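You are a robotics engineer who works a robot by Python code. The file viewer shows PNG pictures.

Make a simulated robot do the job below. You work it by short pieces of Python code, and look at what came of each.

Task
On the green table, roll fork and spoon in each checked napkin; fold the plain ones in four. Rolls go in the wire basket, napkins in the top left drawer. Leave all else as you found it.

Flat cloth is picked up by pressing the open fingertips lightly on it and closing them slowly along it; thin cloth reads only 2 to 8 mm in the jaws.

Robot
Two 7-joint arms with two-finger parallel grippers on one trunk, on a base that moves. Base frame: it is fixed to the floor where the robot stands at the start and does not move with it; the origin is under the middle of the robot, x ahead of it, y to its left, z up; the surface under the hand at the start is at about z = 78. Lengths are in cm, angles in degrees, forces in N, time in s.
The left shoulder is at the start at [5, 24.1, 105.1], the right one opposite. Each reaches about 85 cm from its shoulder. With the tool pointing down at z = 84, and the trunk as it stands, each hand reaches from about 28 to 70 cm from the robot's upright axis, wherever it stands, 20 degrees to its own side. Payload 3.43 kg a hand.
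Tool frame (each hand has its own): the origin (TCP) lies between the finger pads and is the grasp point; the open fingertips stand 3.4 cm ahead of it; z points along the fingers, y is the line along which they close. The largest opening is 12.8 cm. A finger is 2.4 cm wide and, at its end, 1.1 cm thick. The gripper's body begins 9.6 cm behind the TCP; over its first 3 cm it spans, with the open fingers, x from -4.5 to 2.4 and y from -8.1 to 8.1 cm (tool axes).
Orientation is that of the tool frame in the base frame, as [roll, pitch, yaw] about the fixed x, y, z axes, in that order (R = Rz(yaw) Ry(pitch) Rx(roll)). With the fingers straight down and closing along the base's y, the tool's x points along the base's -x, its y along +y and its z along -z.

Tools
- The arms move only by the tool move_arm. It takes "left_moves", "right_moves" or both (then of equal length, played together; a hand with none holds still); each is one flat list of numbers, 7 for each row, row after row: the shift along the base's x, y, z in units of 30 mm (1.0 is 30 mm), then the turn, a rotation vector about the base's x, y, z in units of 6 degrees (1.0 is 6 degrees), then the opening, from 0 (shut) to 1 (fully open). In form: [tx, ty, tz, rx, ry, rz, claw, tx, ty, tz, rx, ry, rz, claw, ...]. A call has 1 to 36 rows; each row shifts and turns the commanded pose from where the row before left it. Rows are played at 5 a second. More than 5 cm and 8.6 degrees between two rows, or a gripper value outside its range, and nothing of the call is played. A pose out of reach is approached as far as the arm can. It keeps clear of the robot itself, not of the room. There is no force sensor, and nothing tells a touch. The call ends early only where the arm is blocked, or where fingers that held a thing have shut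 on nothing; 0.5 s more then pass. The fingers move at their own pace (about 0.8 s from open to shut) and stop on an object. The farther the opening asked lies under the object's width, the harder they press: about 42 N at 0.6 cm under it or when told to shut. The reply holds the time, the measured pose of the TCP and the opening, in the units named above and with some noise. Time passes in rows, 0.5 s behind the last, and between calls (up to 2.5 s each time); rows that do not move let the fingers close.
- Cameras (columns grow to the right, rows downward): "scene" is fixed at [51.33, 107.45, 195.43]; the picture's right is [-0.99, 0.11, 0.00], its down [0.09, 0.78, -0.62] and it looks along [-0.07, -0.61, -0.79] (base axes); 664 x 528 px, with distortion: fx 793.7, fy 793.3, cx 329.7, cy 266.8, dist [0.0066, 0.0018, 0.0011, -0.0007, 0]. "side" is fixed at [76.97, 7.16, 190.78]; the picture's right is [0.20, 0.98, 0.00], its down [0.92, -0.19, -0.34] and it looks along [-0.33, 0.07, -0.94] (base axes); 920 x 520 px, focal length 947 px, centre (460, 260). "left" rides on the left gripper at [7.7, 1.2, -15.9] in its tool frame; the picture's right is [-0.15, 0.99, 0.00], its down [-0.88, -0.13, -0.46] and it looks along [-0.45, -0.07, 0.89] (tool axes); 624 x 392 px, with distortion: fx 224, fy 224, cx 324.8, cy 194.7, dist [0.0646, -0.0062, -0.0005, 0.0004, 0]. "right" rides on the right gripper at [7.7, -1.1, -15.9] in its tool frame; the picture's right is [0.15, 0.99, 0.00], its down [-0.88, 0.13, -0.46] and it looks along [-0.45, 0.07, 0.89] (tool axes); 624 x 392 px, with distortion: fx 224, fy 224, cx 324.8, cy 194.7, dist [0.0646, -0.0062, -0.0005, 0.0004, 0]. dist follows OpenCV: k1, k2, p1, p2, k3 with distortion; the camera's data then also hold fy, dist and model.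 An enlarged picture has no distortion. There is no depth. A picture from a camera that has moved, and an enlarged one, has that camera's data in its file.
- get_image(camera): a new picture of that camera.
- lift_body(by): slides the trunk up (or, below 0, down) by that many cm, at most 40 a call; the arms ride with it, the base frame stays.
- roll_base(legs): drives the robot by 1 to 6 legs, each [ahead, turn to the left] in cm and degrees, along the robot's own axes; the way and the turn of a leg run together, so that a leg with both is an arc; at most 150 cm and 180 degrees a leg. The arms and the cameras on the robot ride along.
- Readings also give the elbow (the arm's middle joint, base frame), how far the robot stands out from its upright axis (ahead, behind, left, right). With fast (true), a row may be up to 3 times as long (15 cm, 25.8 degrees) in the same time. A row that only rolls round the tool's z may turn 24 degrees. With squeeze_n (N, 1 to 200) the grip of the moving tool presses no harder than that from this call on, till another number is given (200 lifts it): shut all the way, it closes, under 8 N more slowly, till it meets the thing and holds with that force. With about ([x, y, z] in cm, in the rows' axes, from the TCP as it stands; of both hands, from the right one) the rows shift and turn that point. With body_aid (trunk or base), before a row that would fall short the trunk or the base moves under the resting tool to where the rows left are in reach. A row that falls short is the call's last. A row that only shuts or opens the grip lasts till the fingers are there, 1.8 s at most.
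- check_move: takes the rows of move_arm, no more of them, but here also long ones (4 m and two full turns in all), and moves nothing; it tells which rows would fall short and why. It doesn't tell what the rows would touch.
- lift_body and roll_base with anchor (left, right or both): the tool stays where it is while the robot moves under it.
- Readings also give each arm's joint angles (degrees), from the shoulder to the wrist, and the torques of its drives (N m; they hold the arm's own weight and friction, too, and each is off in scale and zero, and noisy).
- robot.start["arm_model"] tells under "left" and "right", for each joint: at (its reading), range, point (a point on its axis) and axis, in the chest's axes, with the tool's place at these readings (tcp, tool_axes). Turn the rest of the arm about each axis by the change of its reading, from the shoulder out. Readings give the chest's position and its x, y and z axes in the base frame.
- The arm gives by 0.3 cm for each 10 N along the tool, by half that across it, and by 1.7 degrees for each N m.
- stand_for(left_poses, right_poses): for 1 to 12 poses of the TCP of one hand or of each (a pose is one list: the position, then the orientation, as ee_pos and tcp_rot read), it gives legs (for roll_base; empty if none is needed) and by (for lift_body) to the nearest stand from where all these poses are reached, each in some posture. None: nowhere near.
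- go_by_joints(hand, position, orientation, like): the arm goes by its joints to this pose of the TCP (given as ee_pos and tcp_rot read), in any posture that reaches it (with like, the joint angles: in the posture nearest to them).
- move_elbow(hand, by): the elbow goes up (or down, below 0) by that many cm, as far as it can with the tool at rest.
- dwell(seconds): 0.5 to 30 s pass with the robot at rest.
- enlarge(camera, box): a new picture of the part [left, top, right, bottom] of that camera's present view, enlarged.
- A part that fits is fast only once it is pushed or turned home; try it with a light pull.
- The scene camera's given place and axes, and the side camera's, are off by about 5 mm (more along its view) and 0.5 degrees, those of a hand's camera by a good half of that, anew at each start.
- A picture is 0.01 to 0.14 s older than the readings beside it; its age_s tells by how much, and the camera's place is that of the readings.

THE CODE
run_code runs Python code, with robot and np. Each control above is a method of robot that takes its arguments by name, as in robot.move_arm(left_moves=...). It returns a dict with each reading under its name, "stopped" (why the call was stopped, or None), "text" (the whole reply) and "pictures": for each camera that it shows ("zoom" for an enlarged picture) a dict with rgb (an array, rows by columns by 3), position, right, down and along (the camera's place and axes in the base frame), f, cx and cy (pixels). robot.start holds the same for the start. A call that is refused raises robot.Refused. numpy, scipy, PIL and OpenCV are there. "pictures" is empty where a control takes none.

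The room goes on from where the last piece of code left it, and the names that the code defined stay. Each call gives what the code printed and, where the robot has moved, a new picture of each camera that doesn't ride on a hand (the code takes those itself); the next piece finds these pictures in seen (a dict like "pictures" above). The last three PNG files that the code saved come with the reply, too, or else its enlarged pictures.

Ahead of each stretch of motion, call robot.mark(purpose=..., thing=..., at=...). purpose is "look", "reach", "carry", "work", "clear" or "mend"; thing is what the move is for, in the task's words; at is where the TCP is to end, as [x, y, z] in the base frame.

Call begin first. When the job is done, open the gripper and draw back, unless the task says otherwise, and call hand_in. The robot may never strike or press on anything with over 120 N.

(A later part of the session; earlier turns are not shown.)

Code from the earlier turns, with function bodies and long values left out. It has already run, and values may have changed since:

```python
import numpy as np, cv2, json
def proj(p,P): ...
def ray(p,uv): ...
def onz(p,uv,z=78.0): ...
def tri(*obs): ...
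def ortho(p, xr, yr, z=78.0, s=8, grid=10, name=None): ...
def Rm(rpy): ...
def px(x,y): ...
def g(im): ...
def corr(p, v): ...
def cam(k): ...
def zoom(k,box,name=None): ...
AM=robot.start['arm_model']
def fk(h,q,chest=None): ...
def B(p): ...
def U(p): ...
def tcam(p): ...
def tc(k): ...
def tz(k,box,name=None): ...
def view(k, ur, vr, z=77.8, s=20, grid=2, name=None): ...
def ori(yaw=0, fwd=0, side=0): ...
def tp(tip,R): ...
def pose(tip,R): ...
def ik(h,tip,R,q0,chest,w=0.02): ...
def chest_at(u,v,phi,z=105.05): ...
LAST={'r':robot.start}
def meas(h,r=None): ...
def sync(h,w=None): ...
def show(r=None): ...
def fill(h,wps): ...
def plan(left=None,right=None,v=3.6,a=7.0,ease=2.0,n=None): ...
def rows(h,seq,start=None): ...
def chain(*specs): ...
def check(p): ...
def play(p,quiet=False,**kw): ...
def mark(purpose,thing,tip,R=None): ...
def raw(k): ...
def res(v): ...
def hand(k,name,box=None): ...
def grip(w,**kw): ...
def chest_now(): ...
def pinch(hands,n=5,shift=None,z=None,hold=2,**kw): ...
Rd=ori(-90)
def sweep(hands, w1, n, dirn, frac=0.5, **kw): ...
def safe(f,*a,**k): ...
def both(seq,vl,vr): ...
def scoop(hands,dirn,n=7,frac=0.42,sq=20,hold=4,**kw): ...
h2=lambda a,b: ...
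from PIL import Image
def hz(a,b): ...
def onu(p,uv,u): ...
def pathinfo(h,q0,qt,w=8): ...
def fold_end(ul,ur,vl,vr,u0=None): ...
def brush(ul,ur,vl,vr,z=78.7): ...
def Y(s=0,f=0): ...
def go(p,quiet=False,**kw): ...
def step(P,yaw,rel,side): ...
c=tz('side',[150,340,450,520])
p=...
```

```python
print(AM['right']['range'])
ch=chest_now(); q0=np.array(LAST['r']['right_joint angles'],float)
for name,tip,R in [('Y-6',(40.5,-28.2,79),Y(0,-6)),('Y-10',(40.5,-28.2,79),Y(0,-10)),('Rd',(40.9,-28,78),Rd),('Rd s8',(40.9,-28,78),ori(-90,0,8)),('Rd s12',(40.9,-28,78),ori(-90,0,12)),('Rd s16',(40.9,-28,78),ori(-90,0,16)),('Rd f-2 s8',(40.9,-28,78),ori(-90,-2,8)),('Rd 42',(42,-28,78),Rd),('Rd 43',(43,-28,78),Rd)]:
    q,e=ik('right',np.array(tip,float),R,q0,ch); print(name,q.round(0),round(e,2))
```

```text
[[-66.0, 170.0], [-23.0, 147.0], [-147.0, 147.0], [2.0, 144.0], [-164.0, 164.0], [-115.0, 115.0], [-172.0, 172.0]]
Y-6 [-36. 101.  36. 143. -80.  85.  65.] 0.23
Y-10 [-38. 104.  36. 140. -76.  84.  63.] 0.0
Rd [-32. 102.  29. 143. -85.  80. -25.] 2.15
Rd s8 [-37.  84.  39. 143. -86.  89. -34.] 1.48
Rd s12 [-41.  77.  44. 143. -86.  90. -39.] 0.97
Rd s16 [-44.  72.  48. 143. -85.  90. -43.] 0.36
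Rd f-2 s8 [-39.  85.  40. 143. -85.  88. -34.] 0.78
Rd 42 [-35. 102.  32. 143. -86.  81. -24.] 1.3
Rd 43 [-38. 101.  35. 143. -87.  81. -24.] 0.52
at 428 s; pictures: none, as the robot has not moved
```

```python
mark('mend','beige napkin',(42.9,-7.7,79.4),ori(-90,8,0))
r=robot.roll_base(legs=[[-4,0]],anchor='both'); LAST['r']=r; print(r['stopped']); show()
sync('left',0); sync('right',0)
p=chain(dict(left=[((49.5,-7.0,88.2),ori(-90,12,0),0),((45,-7.5,83),ori(-90,10,0),0),((42.9,-7.7,79.4),ori(-90,8,0),0)],
             right=[((48.5,-27.5,87.6),Y(0,0),0),((43.2,-28.0,82.6),Y(0,0),0),((40.7,-28.2,79.0),Y(0,0),0)],v=1.6))
go(p)
a=view('scene',(34,70),(-36,0),s=25,name='a.png')
b=view('side',(34,70),(-36,0),s=25,name='b.png')
c=hand('right','c.png',[200,60,440,220])
```

```text
None
t 429.2 stopped None base [8.92, -0.73, 14.6] chest [9.31, -0.97, 104.96]
  left tip [54.63 -6.14 92.92] err [ 0.13  0.06 -0.08] [ 0.  -0.3  0.1] w 0.18 q [123.8, -2.0, -102.4, 83.1, 111.9, -77.6, -15.2] tq [12.05, 4.11, 5.9, -3.17, -0.26, 0.08, -0.02]
  right tip [ 54.88 -26.65  92.61] err [0.08 0.05 0.01] [0.1 0.1 0.1] w 0.18 q [-36.3, 127.2, 48.2, 106.0, -61.8, 85.5, 47.6] tq [10.61, 4.47, 5.98, -2.22, -0.08, -0.08, 0.05]
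check: 15 rows; every row is in reach
t 432.4 stopped None base [8.92, -0.73, 14.6] chest [9.28, -0.97, 104.92]
  left tip [42.85 -7.7  79.41] err [-0.05  0.    0.01] [ 0.1 -0.1  0.1] w 0.18 q [118.2, -7.6, -109.0, 103.3, 105.9, -64.5, 7.5] tq [10.13, 3.6, 5.78, -2.59, -0.07, -0.12, -0.1]
  right tip [ 40.69 -28.2   79.  ] err [-0.01  0.    0.  ] [0.2 0.  0.2] w 0.18 q [-34.6, 104.6, 33.6, 141.3, -83.9, 79.3, 65.5] tq [5.75, 5.87, 4.95, -0.39, 0.01, -0.01, 0.02]
at 432 s; pictures: scene, side, a.png, b.png, c.png
```

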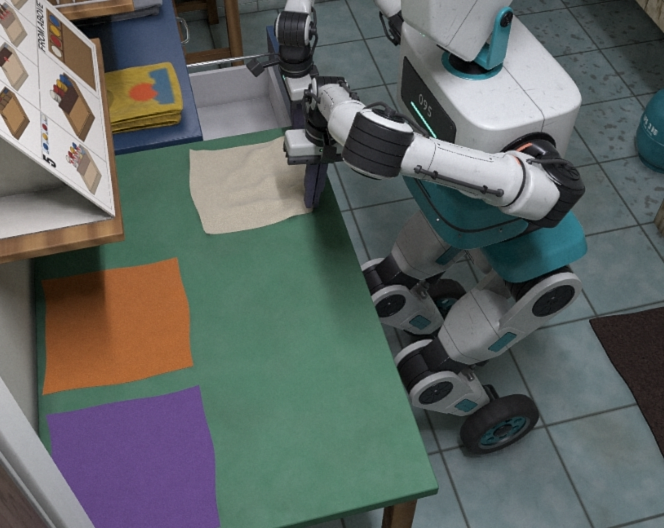

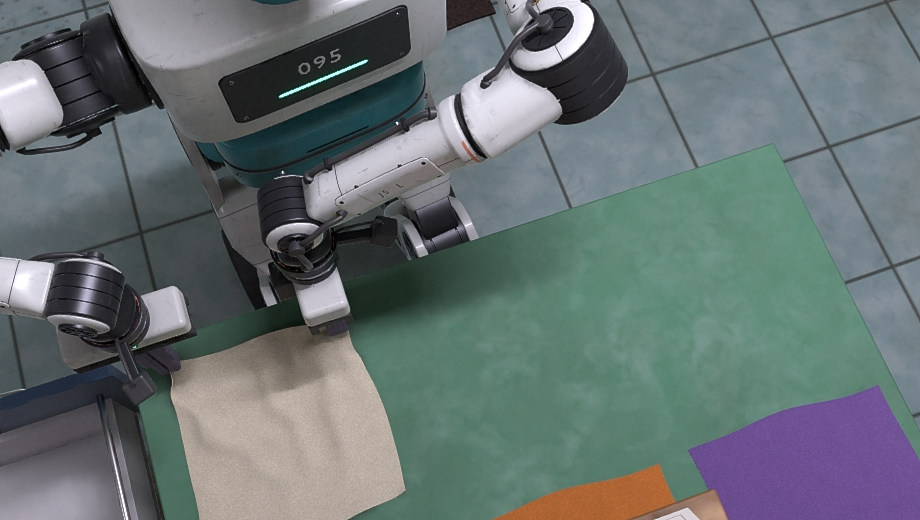

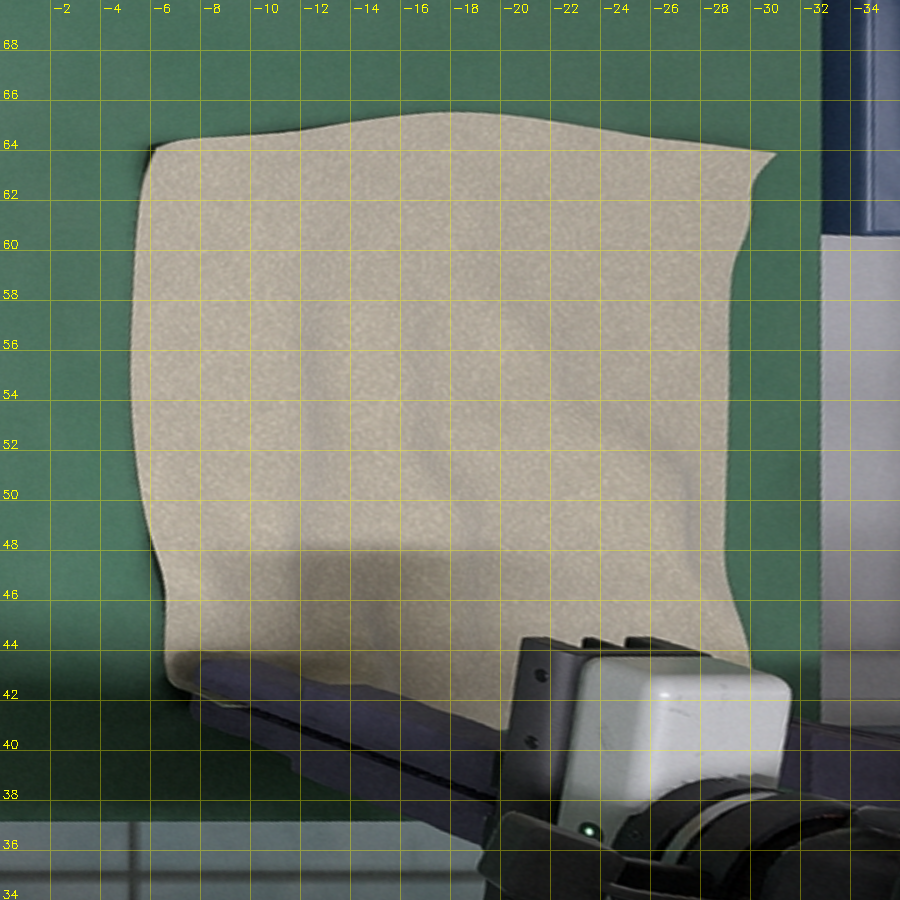

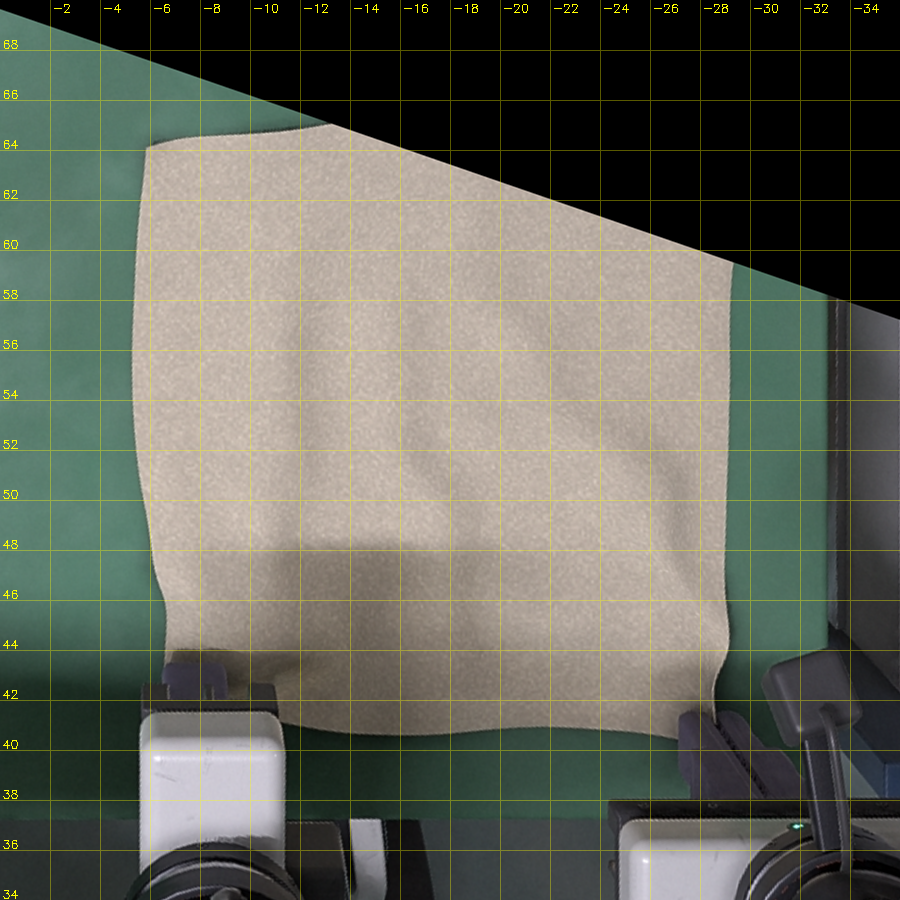

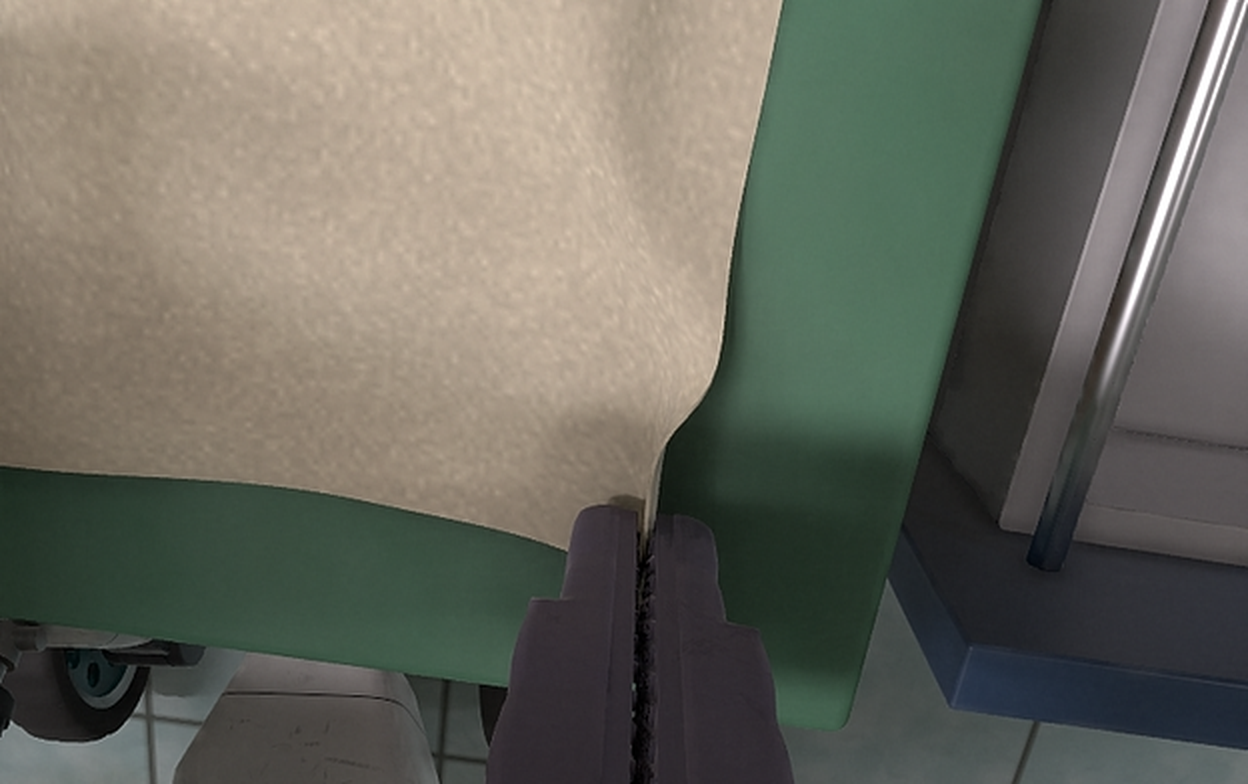

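```python
p=chain(dict(right=[((40.8,-28.3,78.85),Y(0,0),2.4)],n=1),
        dict(right=[((40.8,-29.3,78.7),Y(0,0),2.4)],n=3),
        dict(right=[((40.8,-31.8,78.55),Y(0,0),2.4)],n=3),
        dict(right=[((41.2,-31.3,80.6),ori(-168),3.0),((42.0,-28.6,81.2),ori(-110),4.4),((42.1,-28.0,80.2),Rd,4.4)]))
mark('mend','beige napkin',(42.1,-28.0,80.2),Rd)
go(p)
a=view('side',(34,52),(-36,0),s=30,name='a.png')
b=view('right',(34,52),(-36,-14),s=40,name='b.png')
c=hand('right','c.png',[200,60,440,220])
```

```text
check: 22 rows; every row is in reach
t 437.1 stopped None base [8.92, -0.73, 14.6] chest [9.28, -0.98, 104.99]
  left tip [42.86 -7.7  79.45] err [-0.04  0.    0.05] [ 0.1 -0.1  0.1] w 0.18 q [118.2, -7.6, -109.1, 103.3, 105.8, -64.4, 7.5] tq [10.21, 2.8, 5.63, -2.67, -0.16, -0.06, -0.03]
  right tip [ 42.06 -28.06  80.27] err [-0.04 -0.06  0.07] [-0.3 -0.1 -0.1] w 4.28 q [-36.8, 106.9, 38.0, 138.5, -81.3, 80.1, -25.1] tq [6.71, 6.33, 5.08, -0.72, 0.1, 0.0, -0.04]
at 437 s; pictures: scene, side, a.png, b.png, c.png
```

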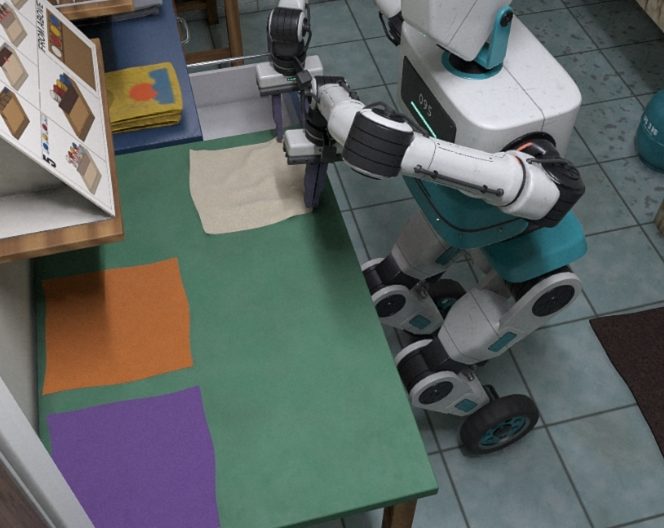

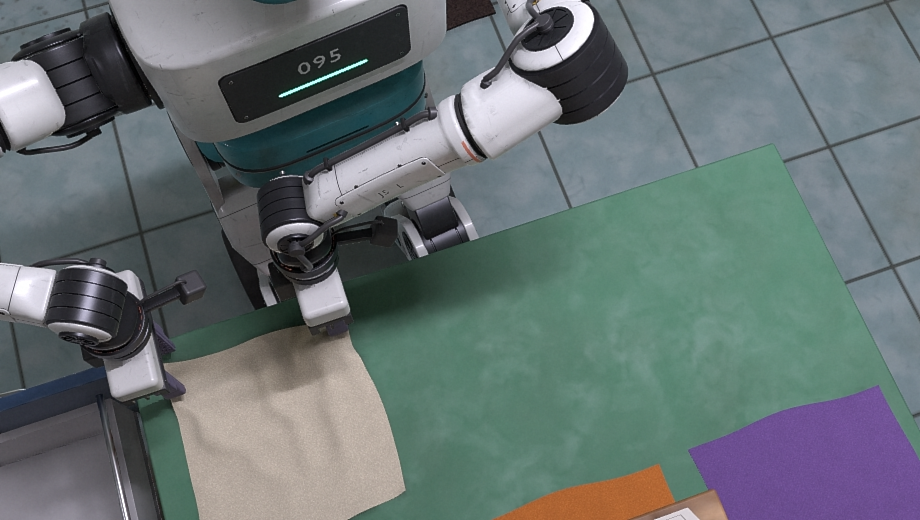

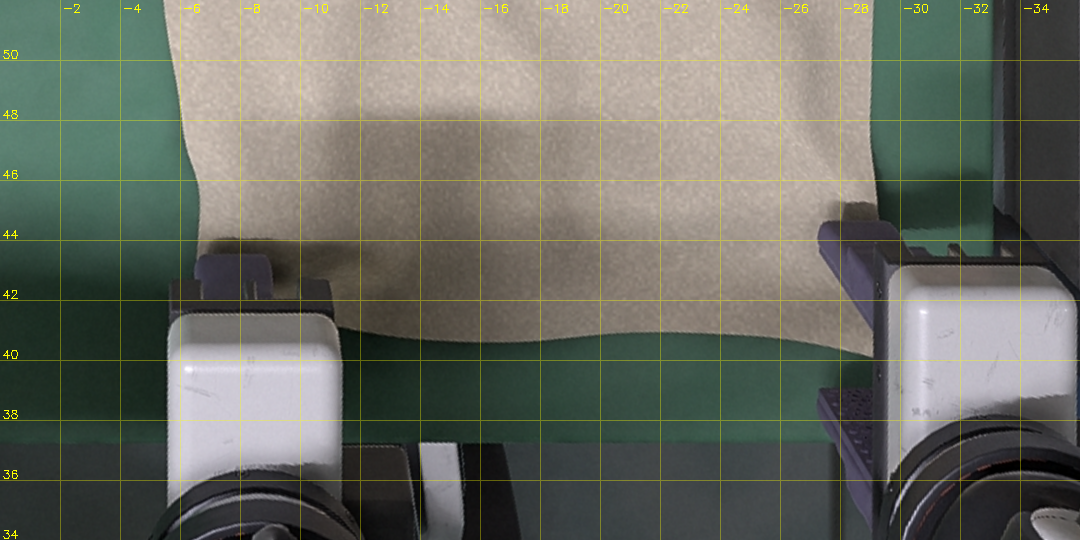

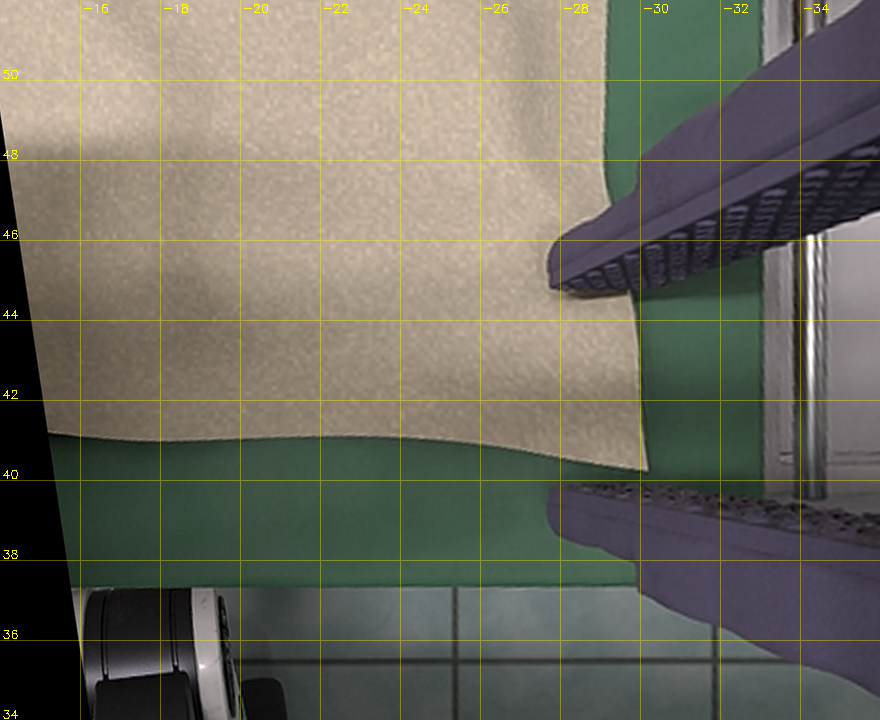

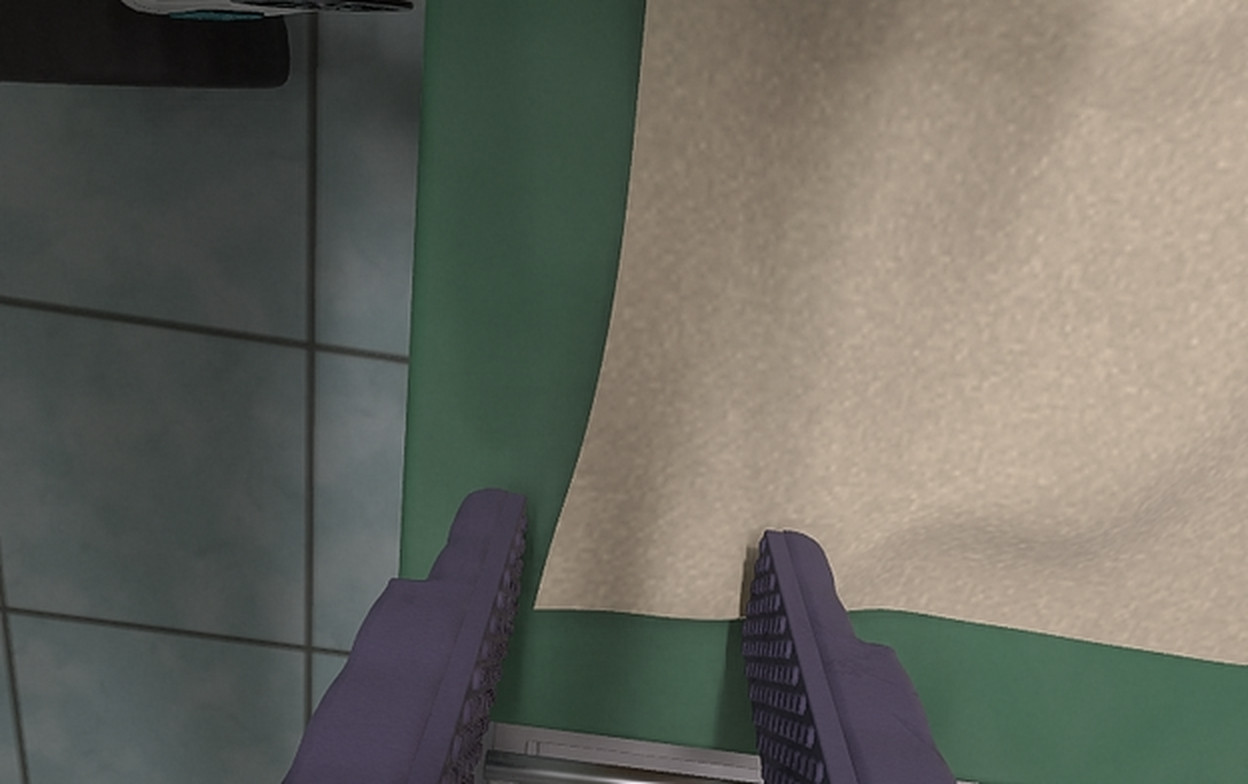

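```python
mark('reach','beige napkin',(42.15,-27.9,77.9),Rd)
go(chain(dict(right=[((42.15,-27.9,78.5),Rd,4.4),((42.15,-27.9,77.9),Rd,4.4)],v=0.9)),quiet=True)
scoop(['right'],np.array([1.,0,0]))
c=hand('right','c.png',[200,60,440,220])
```

```text
check: 5 rows; every row is in reach
t 440.5 stopped None base [8.92, -0.73, 14.6] chest [9.24, -0.96, 104.99]
  left tip [42.83 -7.68 79.46] err [-0.07  0.02  0.06] [ 0.1 -0.1  0.1] w 0.18 q [118.2, -7.6, -109.1, 103.3, 105.8, -64.4, 7.5] tq [10.53, 3.64, 5.55, -2.69, -0.1, -0.11, 0.0]
  right tip [ 43.91 -27.93  78.14] err [-0.08 -0.03  0.18] [ 0.   0.1 -0.2] w 0.22 q [-41.2, 110.5, 36.2, 134.6, -83.5, 74.5, -26.4] tq [5.57, 5.7, 4.19, -0.03, -0.09, -0.32, 0.01]
at 441 s; pictures: scene, side, c.png
```

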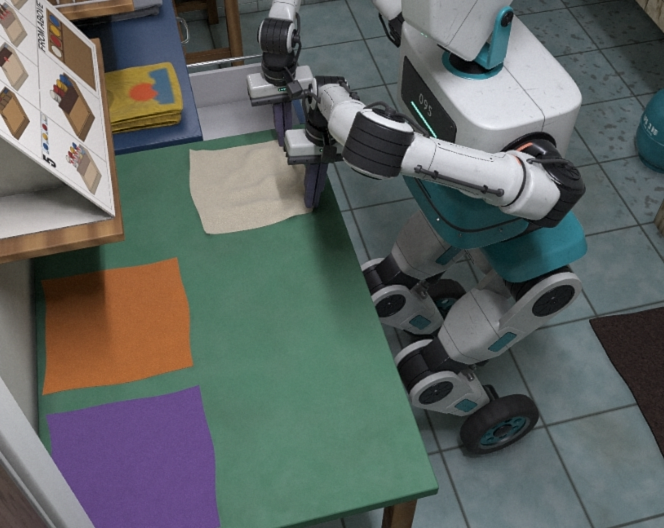

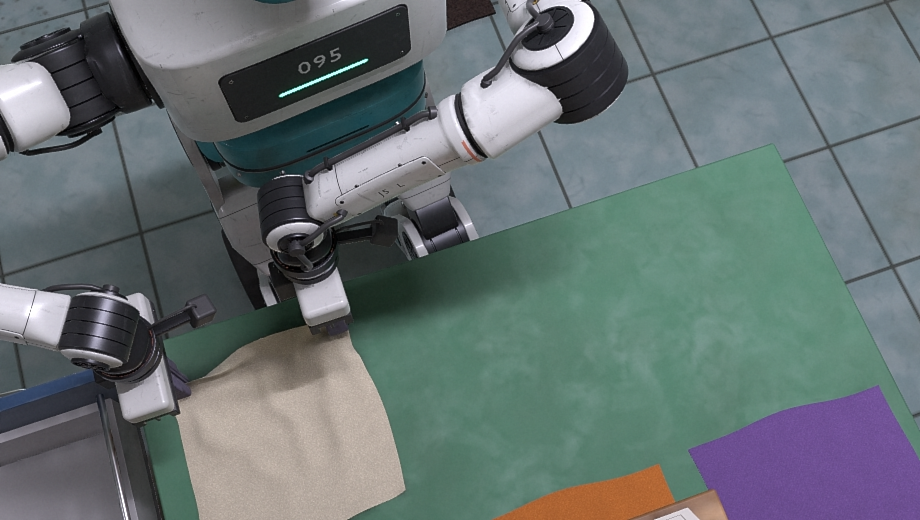

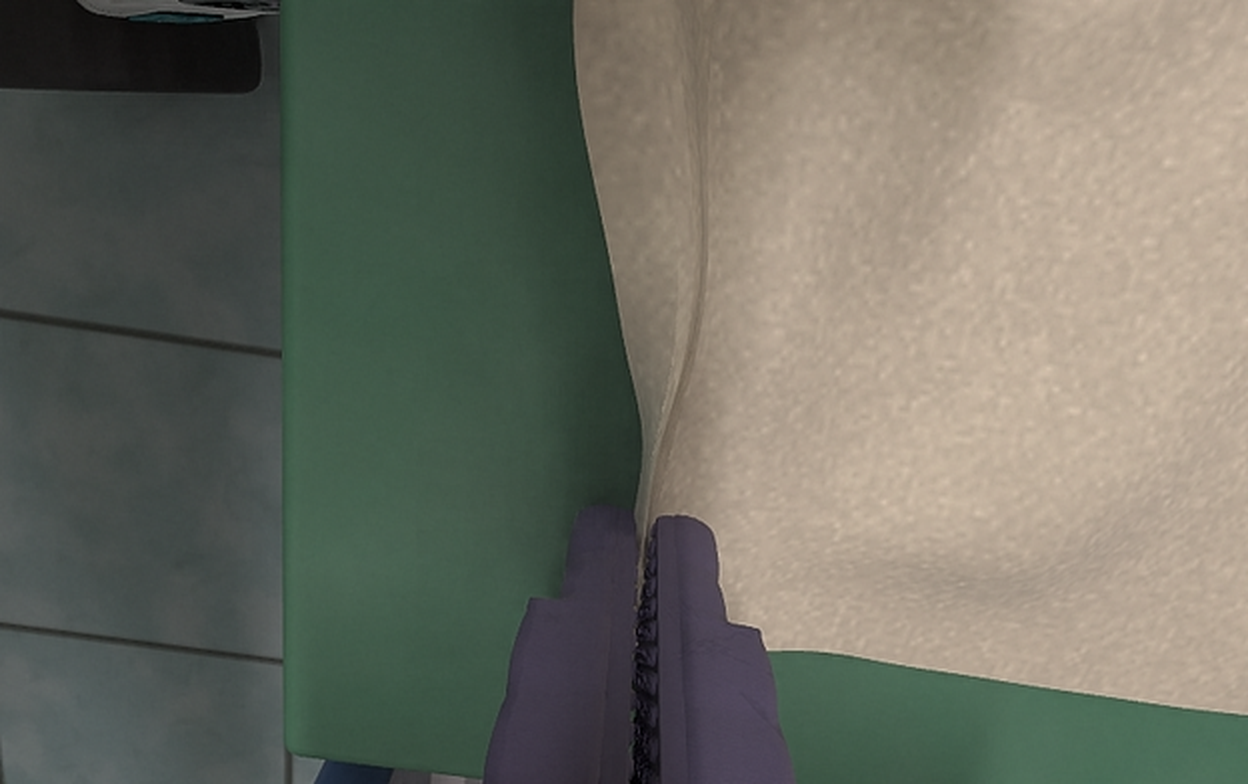

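```python
ul,ur,vl,vr=61.9,60.3,-7.7,-28.2
L=[((43.8,vl,81.5),ori(-90,5),0),((46.7,vl,85.2),ori(-90,0),0),((52.3,vl,87.2),ori(-90,-6),0),((ul-5.9,vl,85.8),ori(-90,-9),0),((ul-2.6,vl,82.5),ori(-90,-11),0),((ul-0.4,vl,79.9),ori(-90,-11),0),((ul,vl,78.9),ori(-90,-10),0)]
Rr=[((44.7,-28.1,80.6),ori(-90,0),0),((47,vr,84),ori(-90,-2),0),((51.6,vr,86.0),ori(-90,-6),0),((ur-5.6,vr,84.8),ori(-90,-9),0),((ur-2.5,vr,82),ori(-90,-11),0),((ur-0.4,vr,79.7),ori(-90,-11),0),((ur,vr,78.9),ori(-90,-10),0)]
mark('work','beige napkin',(ul,vl,78.9),ori(-90,-10))
go(chain(dict(left=L,right=Rr,v=1.4)))
a=view('scene',(46,70),(-36,0),s=25,name='a.png')
b=view('right',(46,70),(-36,0),s=25,name='b.png')
c=hand('left','c.png',[200,60,440,220])
```

```text
check: 22 rows; left hand would fall short: row 15, 16, 17, 18, 19, 20 (row 15: the arm would meet the robot's body; short by 0.7 cm and 0.0 degrees; no clear posture reaches the last pose from here; it does with the base 10.0 cm ahead and 0.0 to the left; it does with the tool turned by [4.0, -30.0, 0.0] degrees about the base axes; with body_aid the robot looks for a place from which the rows are in reach)
NOT PLAYED
Traceback (most recent call last):
  File "code165", line 5, in <module>
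    go(chain(dict(left=L,right=Rr,v=1.4)))
    ~~^^^^^^^^^^^^^^^^^^^^^^^^^^^^^^^^^^^^
  File "code143", line 5, in go
    print('NOT PLAYED'); raise RuntimeError(str(c)[:200])
                         ^^^^^^^^^^^^^^^^^^^^^^^^^^^^^^^^
RuntimeError: left hand would fall short: row 15, 16, 17, 18, 19, 20 (row 15: the arm would meet the robot's body; short by 0.7 cm and 0.0 degrees; no clear posture reaches the last pose from here; it does with the
at 441 s; pictures: scene, side
```

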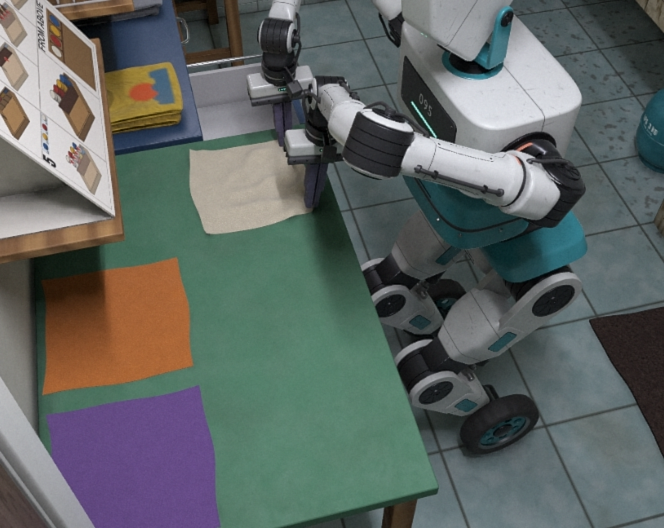

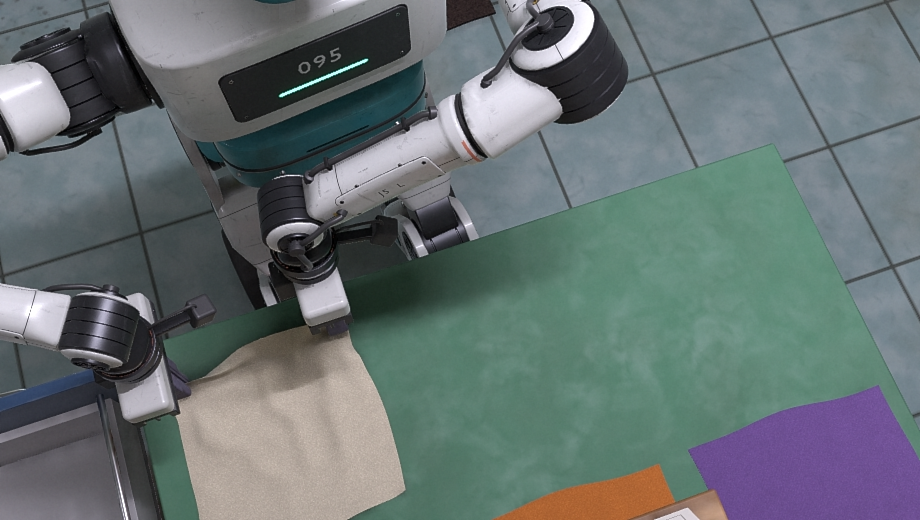

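```python
mark('work','beige napkin',(ul,vl,78.9),ori(-90,-5))
go(chain(dict(left=[((43.8,vl,81.5),ori(-90,5),0),((46.2,vl-0.2,85.0),ori(-90,1),0),((48.2,vl-0.4,86.4),ori(-90,-1),0)],right=[((44.6,-28.1,80.5),ori(-90,0),0),((46.2,vr-0.2,83.4),ori(-90,-2),0),((47.8,vr-0.4,85.0),ori(-90,-4),0)],v=1.4)),quiet=True)
r=robot.roll_base(legs=[[4,0]]); LAST['r']=r; print(r['stopped']); sync('left',0); sync('right',0); show()
L=[((ul-5.9,vl,85.8),ori(-90,-4),0),((ul-2.6,vl,82.5),ori(-90,-5),0),((ul-0.4,vl,79.9),ori(-90,-5),0),((ul,vl,78.9),ori(-90,-5),0)]
Rr=[((ur-5.6,vr,84.8),ori(-90,-9),0),((ur-2.5,vr,82),ori(-90,-11),0),((ur-0.4,vr,79.7),ori(-90,-11),0),((ur,vr,78.9),ori(-90,-10),0)]
go(chain(dict(left=L,right=Rr,v=1.2)))
a=view('scene',(46,70),(-36,0),s=25,name='a.png')
b=view('right',(46,70),(-36,0),s=25,name='b.png')
c=hand('left','c.png',[200,60,440,220])
```

```text
check: 9 rows; every row is in reach
None
t 443.9 stopped None base [12.86, 0.01, 14.8] chest [13.1, 0.02, 104.93]
  left tip [52.08 -7.6  86.41] err [0. 0. 0.] [0. 0. 0.] w 0.18 q [115.7, -6.4, -102.8, 81.1, 119.1, -80.1, -14.8] tq [11.73, 2.99, 6.25, -2.89, 0.11, -0.18, -0.06]
  right tip [ 51.68 -28.21  85.01] err [0. 0. 0.] [0. 0. 0.] w 0.22 q [-36.8, 117.1, 41.5, 120.6, -67.5, 83.0, -37.2] tq [7.95, 6.14, 5.8, -1.87, 0.17, 0.14, -0.04]
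check: 14 rows; every row is in reach
t 447.1 stopped None base [12.88, 0.01, 14.8] chest [13.09, 0.02, 104.9]
  left tip [61.89 -7.7  78.94] err [-0.01  0.    0.04] [-0.  -0.1 -0. ] w 0.18 q [99.9, -17.3, -108.0, 45.8, 115.5, -84.9, -37.1] tq [14.31, 2.02, 4.16, -1.98, -0.1, -0.05, 0.02]
  right tip [ 60.23 -28.25  78.89] err [-0.07 -0.05 -0.01] [-0.1  0.1 -0.2] w 0.22 q [-56.1, 132.2, 42.1, 94.5, -61.5, 76.3, -52.0] tq [12.53, 3.46, 5.84, -1.37, 0.11, 0.12, 0.0]
at 447 s; pictures: scene, side, a.png, b.png, c.png
```

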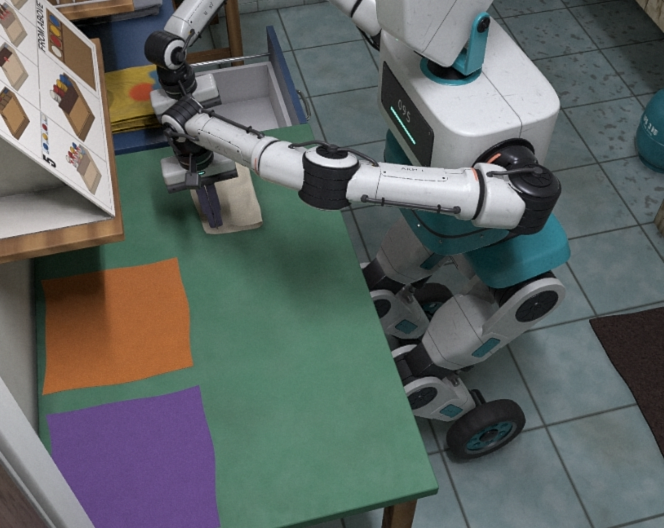

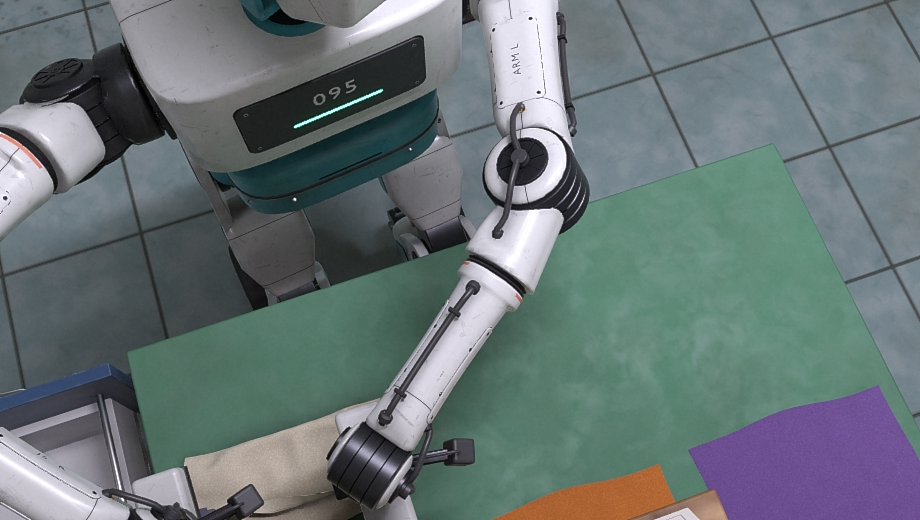

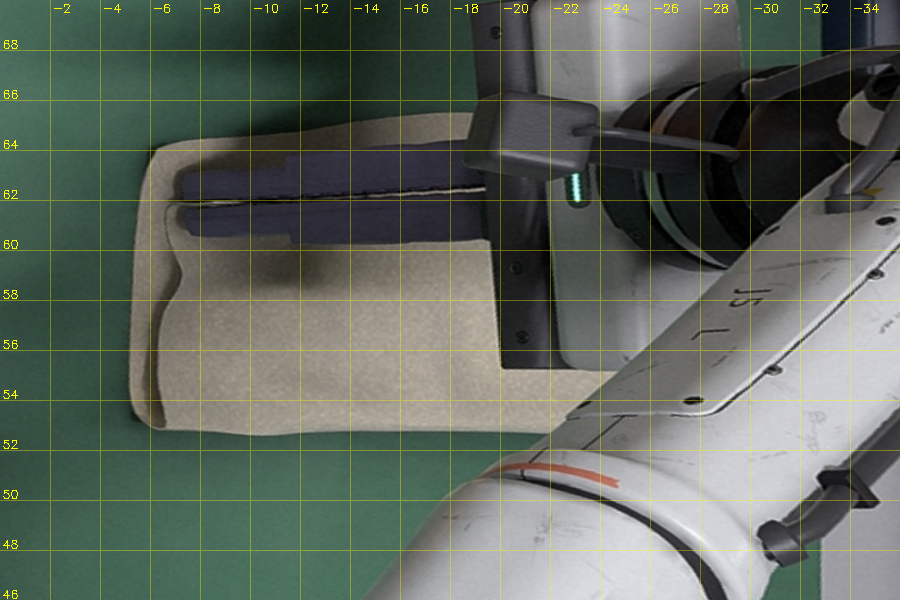

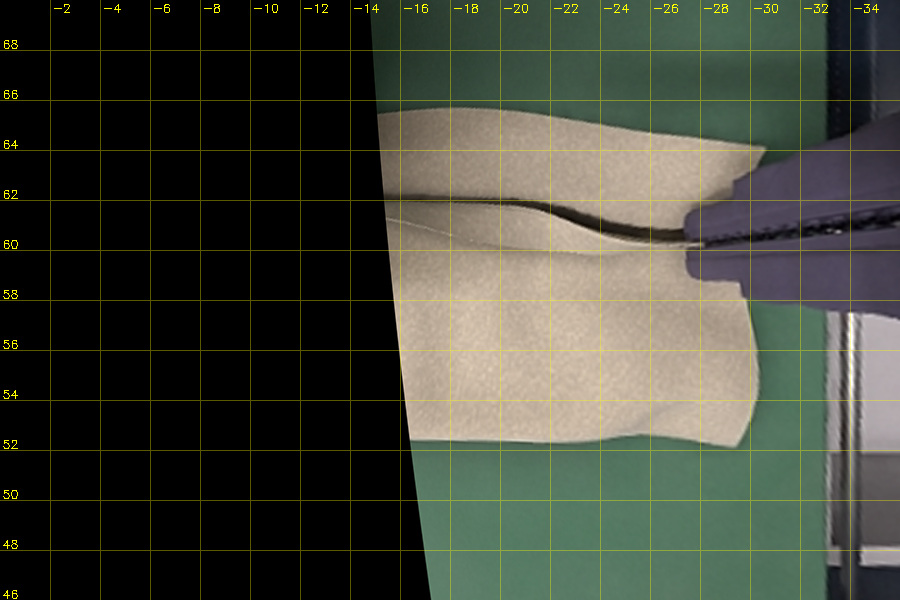

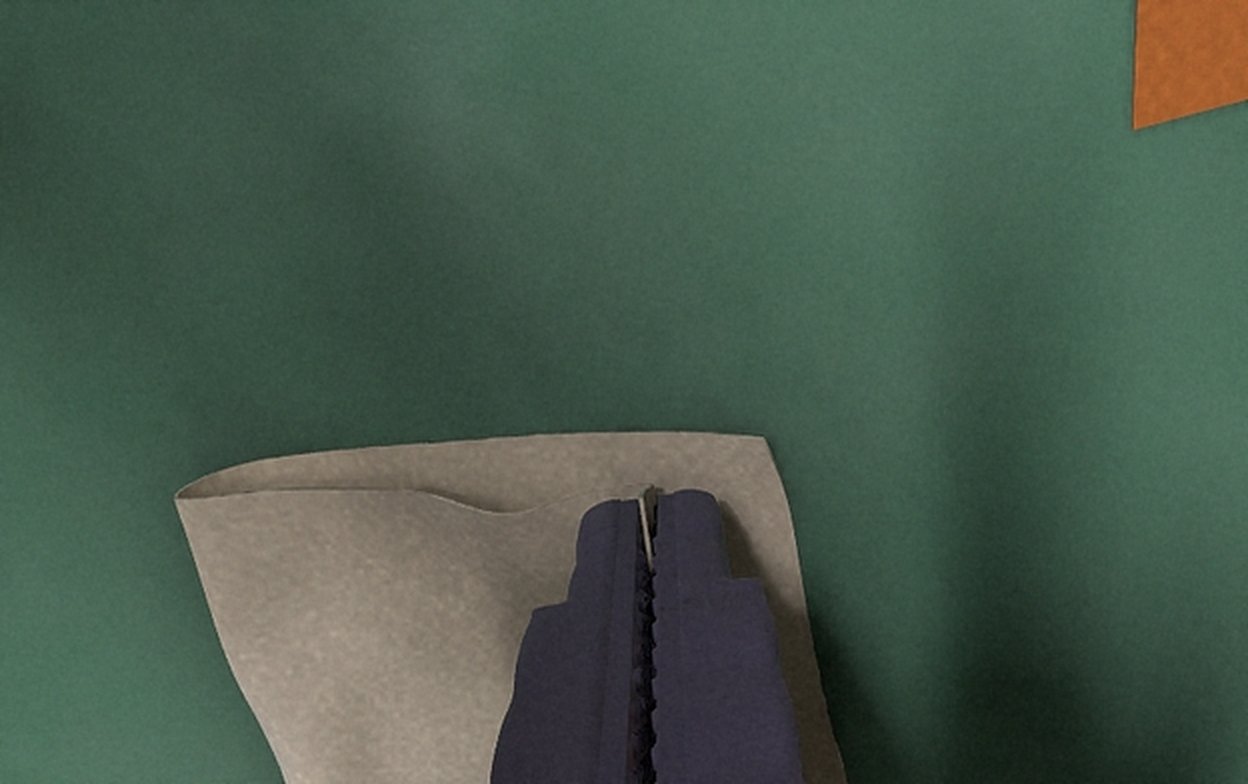

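```python
show()
vl,vr=-7.15,-27.9; z=78.7
p=chain(dict(left=[((ul,vl,78.9),ori(-90,-4),0)],right=[((ur,vr,78.9),ori(-90,-10),0)],n=2),
        dict(left=[((ul+0.1,vl,z+0.12),ori(-90,-3),2.4)],right=[((ur+0.1,vr,z+0.12),ori(-90,-8),2.4)],n=1),
        dict(left=[((ul+1.1,vl,z+0.05),ori(-90,-1),2.4)],right=[((ur+1.2,vr,z+0.05),ori(-90,-5),2.4)],n=4),
        dict(left=[((ul+4.3,vl,z-0.05),ori(-90,3),2.4)],right=[((ur+5.4,vr,z-0.1),Rd,2.4)],n=5),
        dict(left=[((ul+4.3,vl,z+2.2),ori(-90,4),2.4)],right=[((ur+5.6,vr,z+2.2),Rd,2.4)],n=2))
mark('work','beige napkin',(ul+4.3,vl,z+2.2),ori(-90,4))
go(p)
a=view('scene',(46,70),(-36,0),s=25,name='a.png')
b=view('right',(46,70),(-36,0),s=25,name='b.png')
c=view('left',(46,70),(-24,0),s=25,name='c.png')
```

```text
t 447.1 stopped None base [12.88, 0.01, 14.8] chest [13.09, 0.02, 104.9]
  left tip [61.89 -7.7  78.94] err [-0.01  0.    0.04] [-0.  -0.1 -0. ] w 0.18 q [99.9, -17.3, -108.0, 45.8, 115.5, -84.9, -37.1] tq [14.31, 2.02, 4.16, -1.98, -0.1, -0.05, 0.02]
  right tip [ 60.23 -28.25  78.89] err [-0.07 -0.05 -0.01] [-0.1  0.1 -0.2] w 0.22 q [-56.1, 132.2, 42.1, 94.5, -61.5, 76.3, -52.0] tq [12.53, 3.46, 5.84, -1.37, 0.11, 0.12, 0.0]
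check: 14 rows; every row is in reach
t 450.3 stopped None base [12.88, 0.02, 14.8] chest [13.1, 0.03, 104.93]
  left tip [66.24 -7.13 80.91] err [0.04 0.02 0.01] [-0.2 -0.  -0. ] w 2.38 q [102.9, -16.4, -109.0, 46.6, 111.6, -80.1, -36.9] tq [14.07, 1.16, 4.93, -2.64, -0.05, -0.08, -0.07]
  right tip [ 65.89 -27.84  80.94] err [-0.01  0.06  0.04] [-0.  -0.1 -0.1] w 2.41 q [-54.8, 133.4, 43.7, 92.1, -66.2, 71.6, -51.2] tq [13.17, 3.01, 5.84, -1.58, 0.04, 0.09, 0.02]
at 450 s; pictures: scene, side, a.png, b.png, c.png
```

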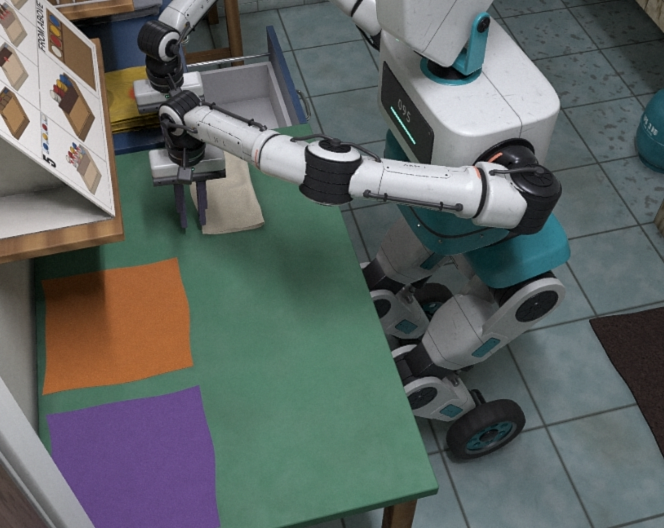

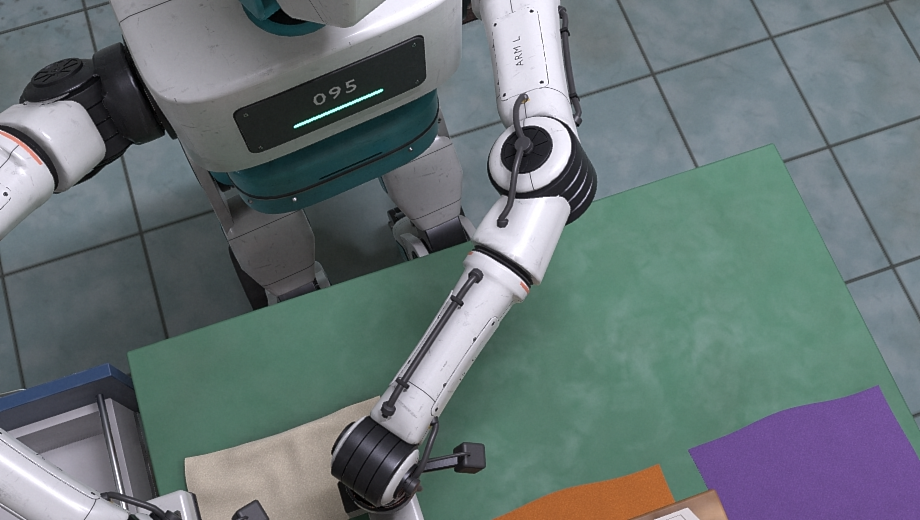

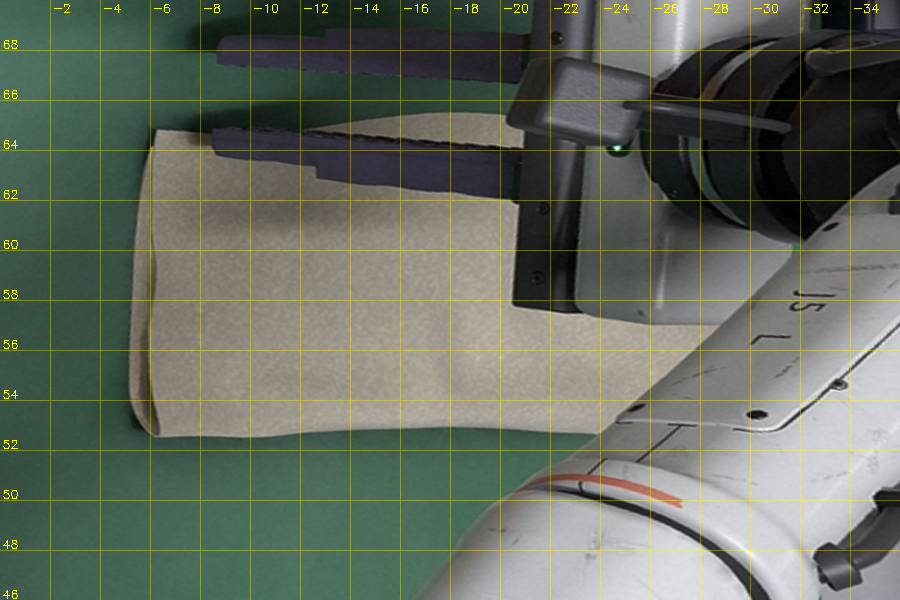

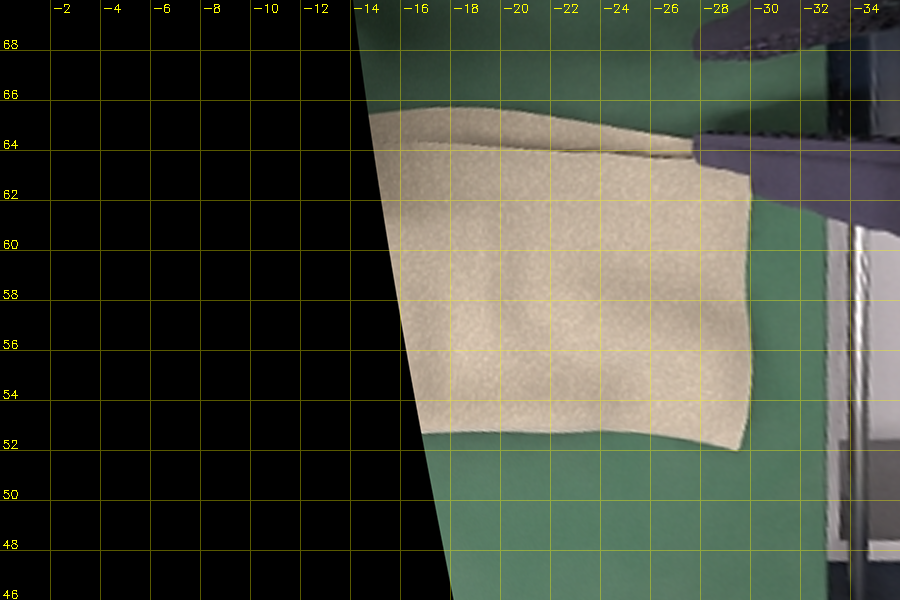

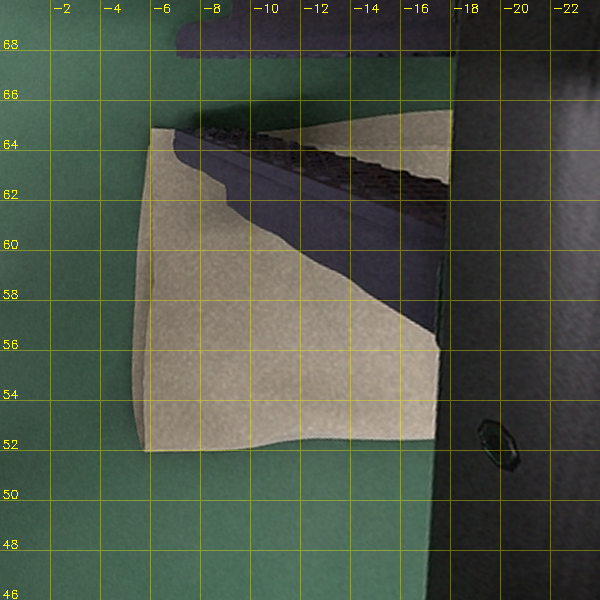

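```python
uc=58.0
def second(uc,v0,v1,lean=-14):
    # right hand, right end v0 laid on left end v1
    vs=v0+3.6; ve=v1-3.8; vm=(v0+v1)/2
    return [((uc,vs+0.6,80.5),Y(0,0),0),((uc,vs+3.2,84),Y(0.2*lean,0),0),((uc,vm,86.2),Y(0.5*lean,0),0),((uc,ve-2.9,84.0),Y(0.8*lean,0),0),((uc,ve-0.8,81.0),Y(lean,0),0),((uc,ve,79.3),Y(lean,0),0)]
for lean in (-14,0,8):
    p=chain(dict(right=[((61,-28.3,81.5),ori(-140),4.4),((uc,-28.3,80),Y(1.3,0),4.4)]),dict(right=second(uc,-30,-5.4,lean)),dict(right=[((uc,-4,78.8),Y(max(lean,0),0),2.4)]))
    p.pop('left',None)
    print(lean); check(p)
print(LAST['r']['right_elbow'] if 'right_elbow' in LAST['r'] else [k for k in LAST['r'].keys()])
```

```text
-14
check: 28 rows; right hand would fall short: row 21, 22, 23, 24, 26, 27, 28 (row 21: the arm would meet the other arm; short by 3.2 cm and 2.0 degrees; no clear posture reaches the last pose from here; it does with the base 10.0 cm ahead and 0.0 to the left; it does with the tool turned by [2.0, -15.0, 0.0] degrees about the base axes; with body_aid the robot looks for a place from which the rows are in reach)
0
check: 28 rows; right hand would fall short: row 22, 23, 24, 25, 26, 27, 28 (row 22: the arm would meet the other arm; short by 3.2 cm and 0.0 degrees; no clear posture reaches the last pose from here; it does with the base 10.0 cm ahead and 0.0 to the left; it does with the tool turned by [2.0, -15.0, 0.0] degrees about the base axes; with body_aid the robot looks for a place from which the rows are in reach)
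8
check: 28 rows; right hand would fall short: row 26, 27, 28 (row 26: joint 1, 2 at its end (1 is at the shoulder); short by 0.9 cm and 0.0 degrees; no clear posture reaches the last pose from here; it does with the base 10.0 cm ahead and 0.0 to the left; it does with the tool turned by [15.0, 2.0, 0.0] degrees about the base axes; with body_aid the robot looks for a place from which the rows are in reach)
[48.0, -38.0, 116.6]
at 450 s; pictures: scene, side
```

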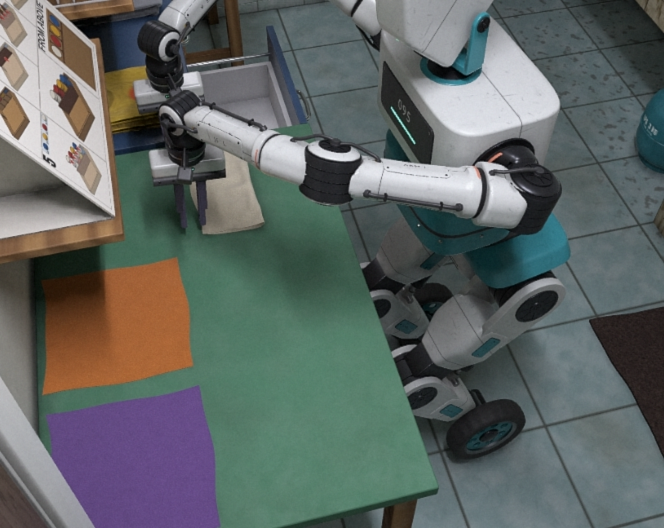

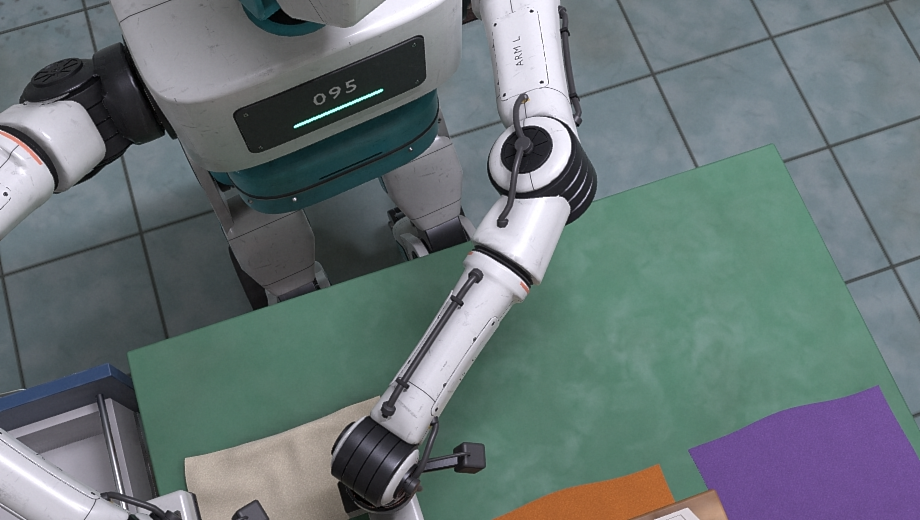

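```python
mark('mend','beige napkin',(47,-43,85),Y(0,0))
p=chain(dict(left=[((62,2,84.5),ori(-80,3),4),((48,30,86),ori(-30,0),8)],right=[((61,-31,84),ori(-110),3.5),((47,-43,85),Y(0,0),4.4)]))
r=go(p); print(r['right_elbow'])
```

```text
check: 15 rows; every row is in reach
t 453.8 stopped None base [12.88, 0.01, 14.8] chest [13.1, 0.02, 104.92]
  left tip [47.95 30.07 85.96] err [-0.05  0.07 -0.04] [-0.1 -0.1 -0.1] w 7.99 q [130.6, 59.9, -122.4, 118.7, 108.7, -84.4, 15.4] tq [8.86, -4.03, 5.87, -1.93, -0.09, 0.03, -0.08]
  right tip [ 46.96 -42.98  85.05] err [-0.04  0.02  0.05] [-0.1  0.  -0.3] w 4.32 q [-26.1, 76.4, 49.3, 123.4, -88.2, 115.5, 32.3] tq [4.68, 10.1, 5.53, 0.54, -0.01, -0.08, -0.03]
[30.5, -51.9, 99.1]
at 454 s; pictures: scene, side
```

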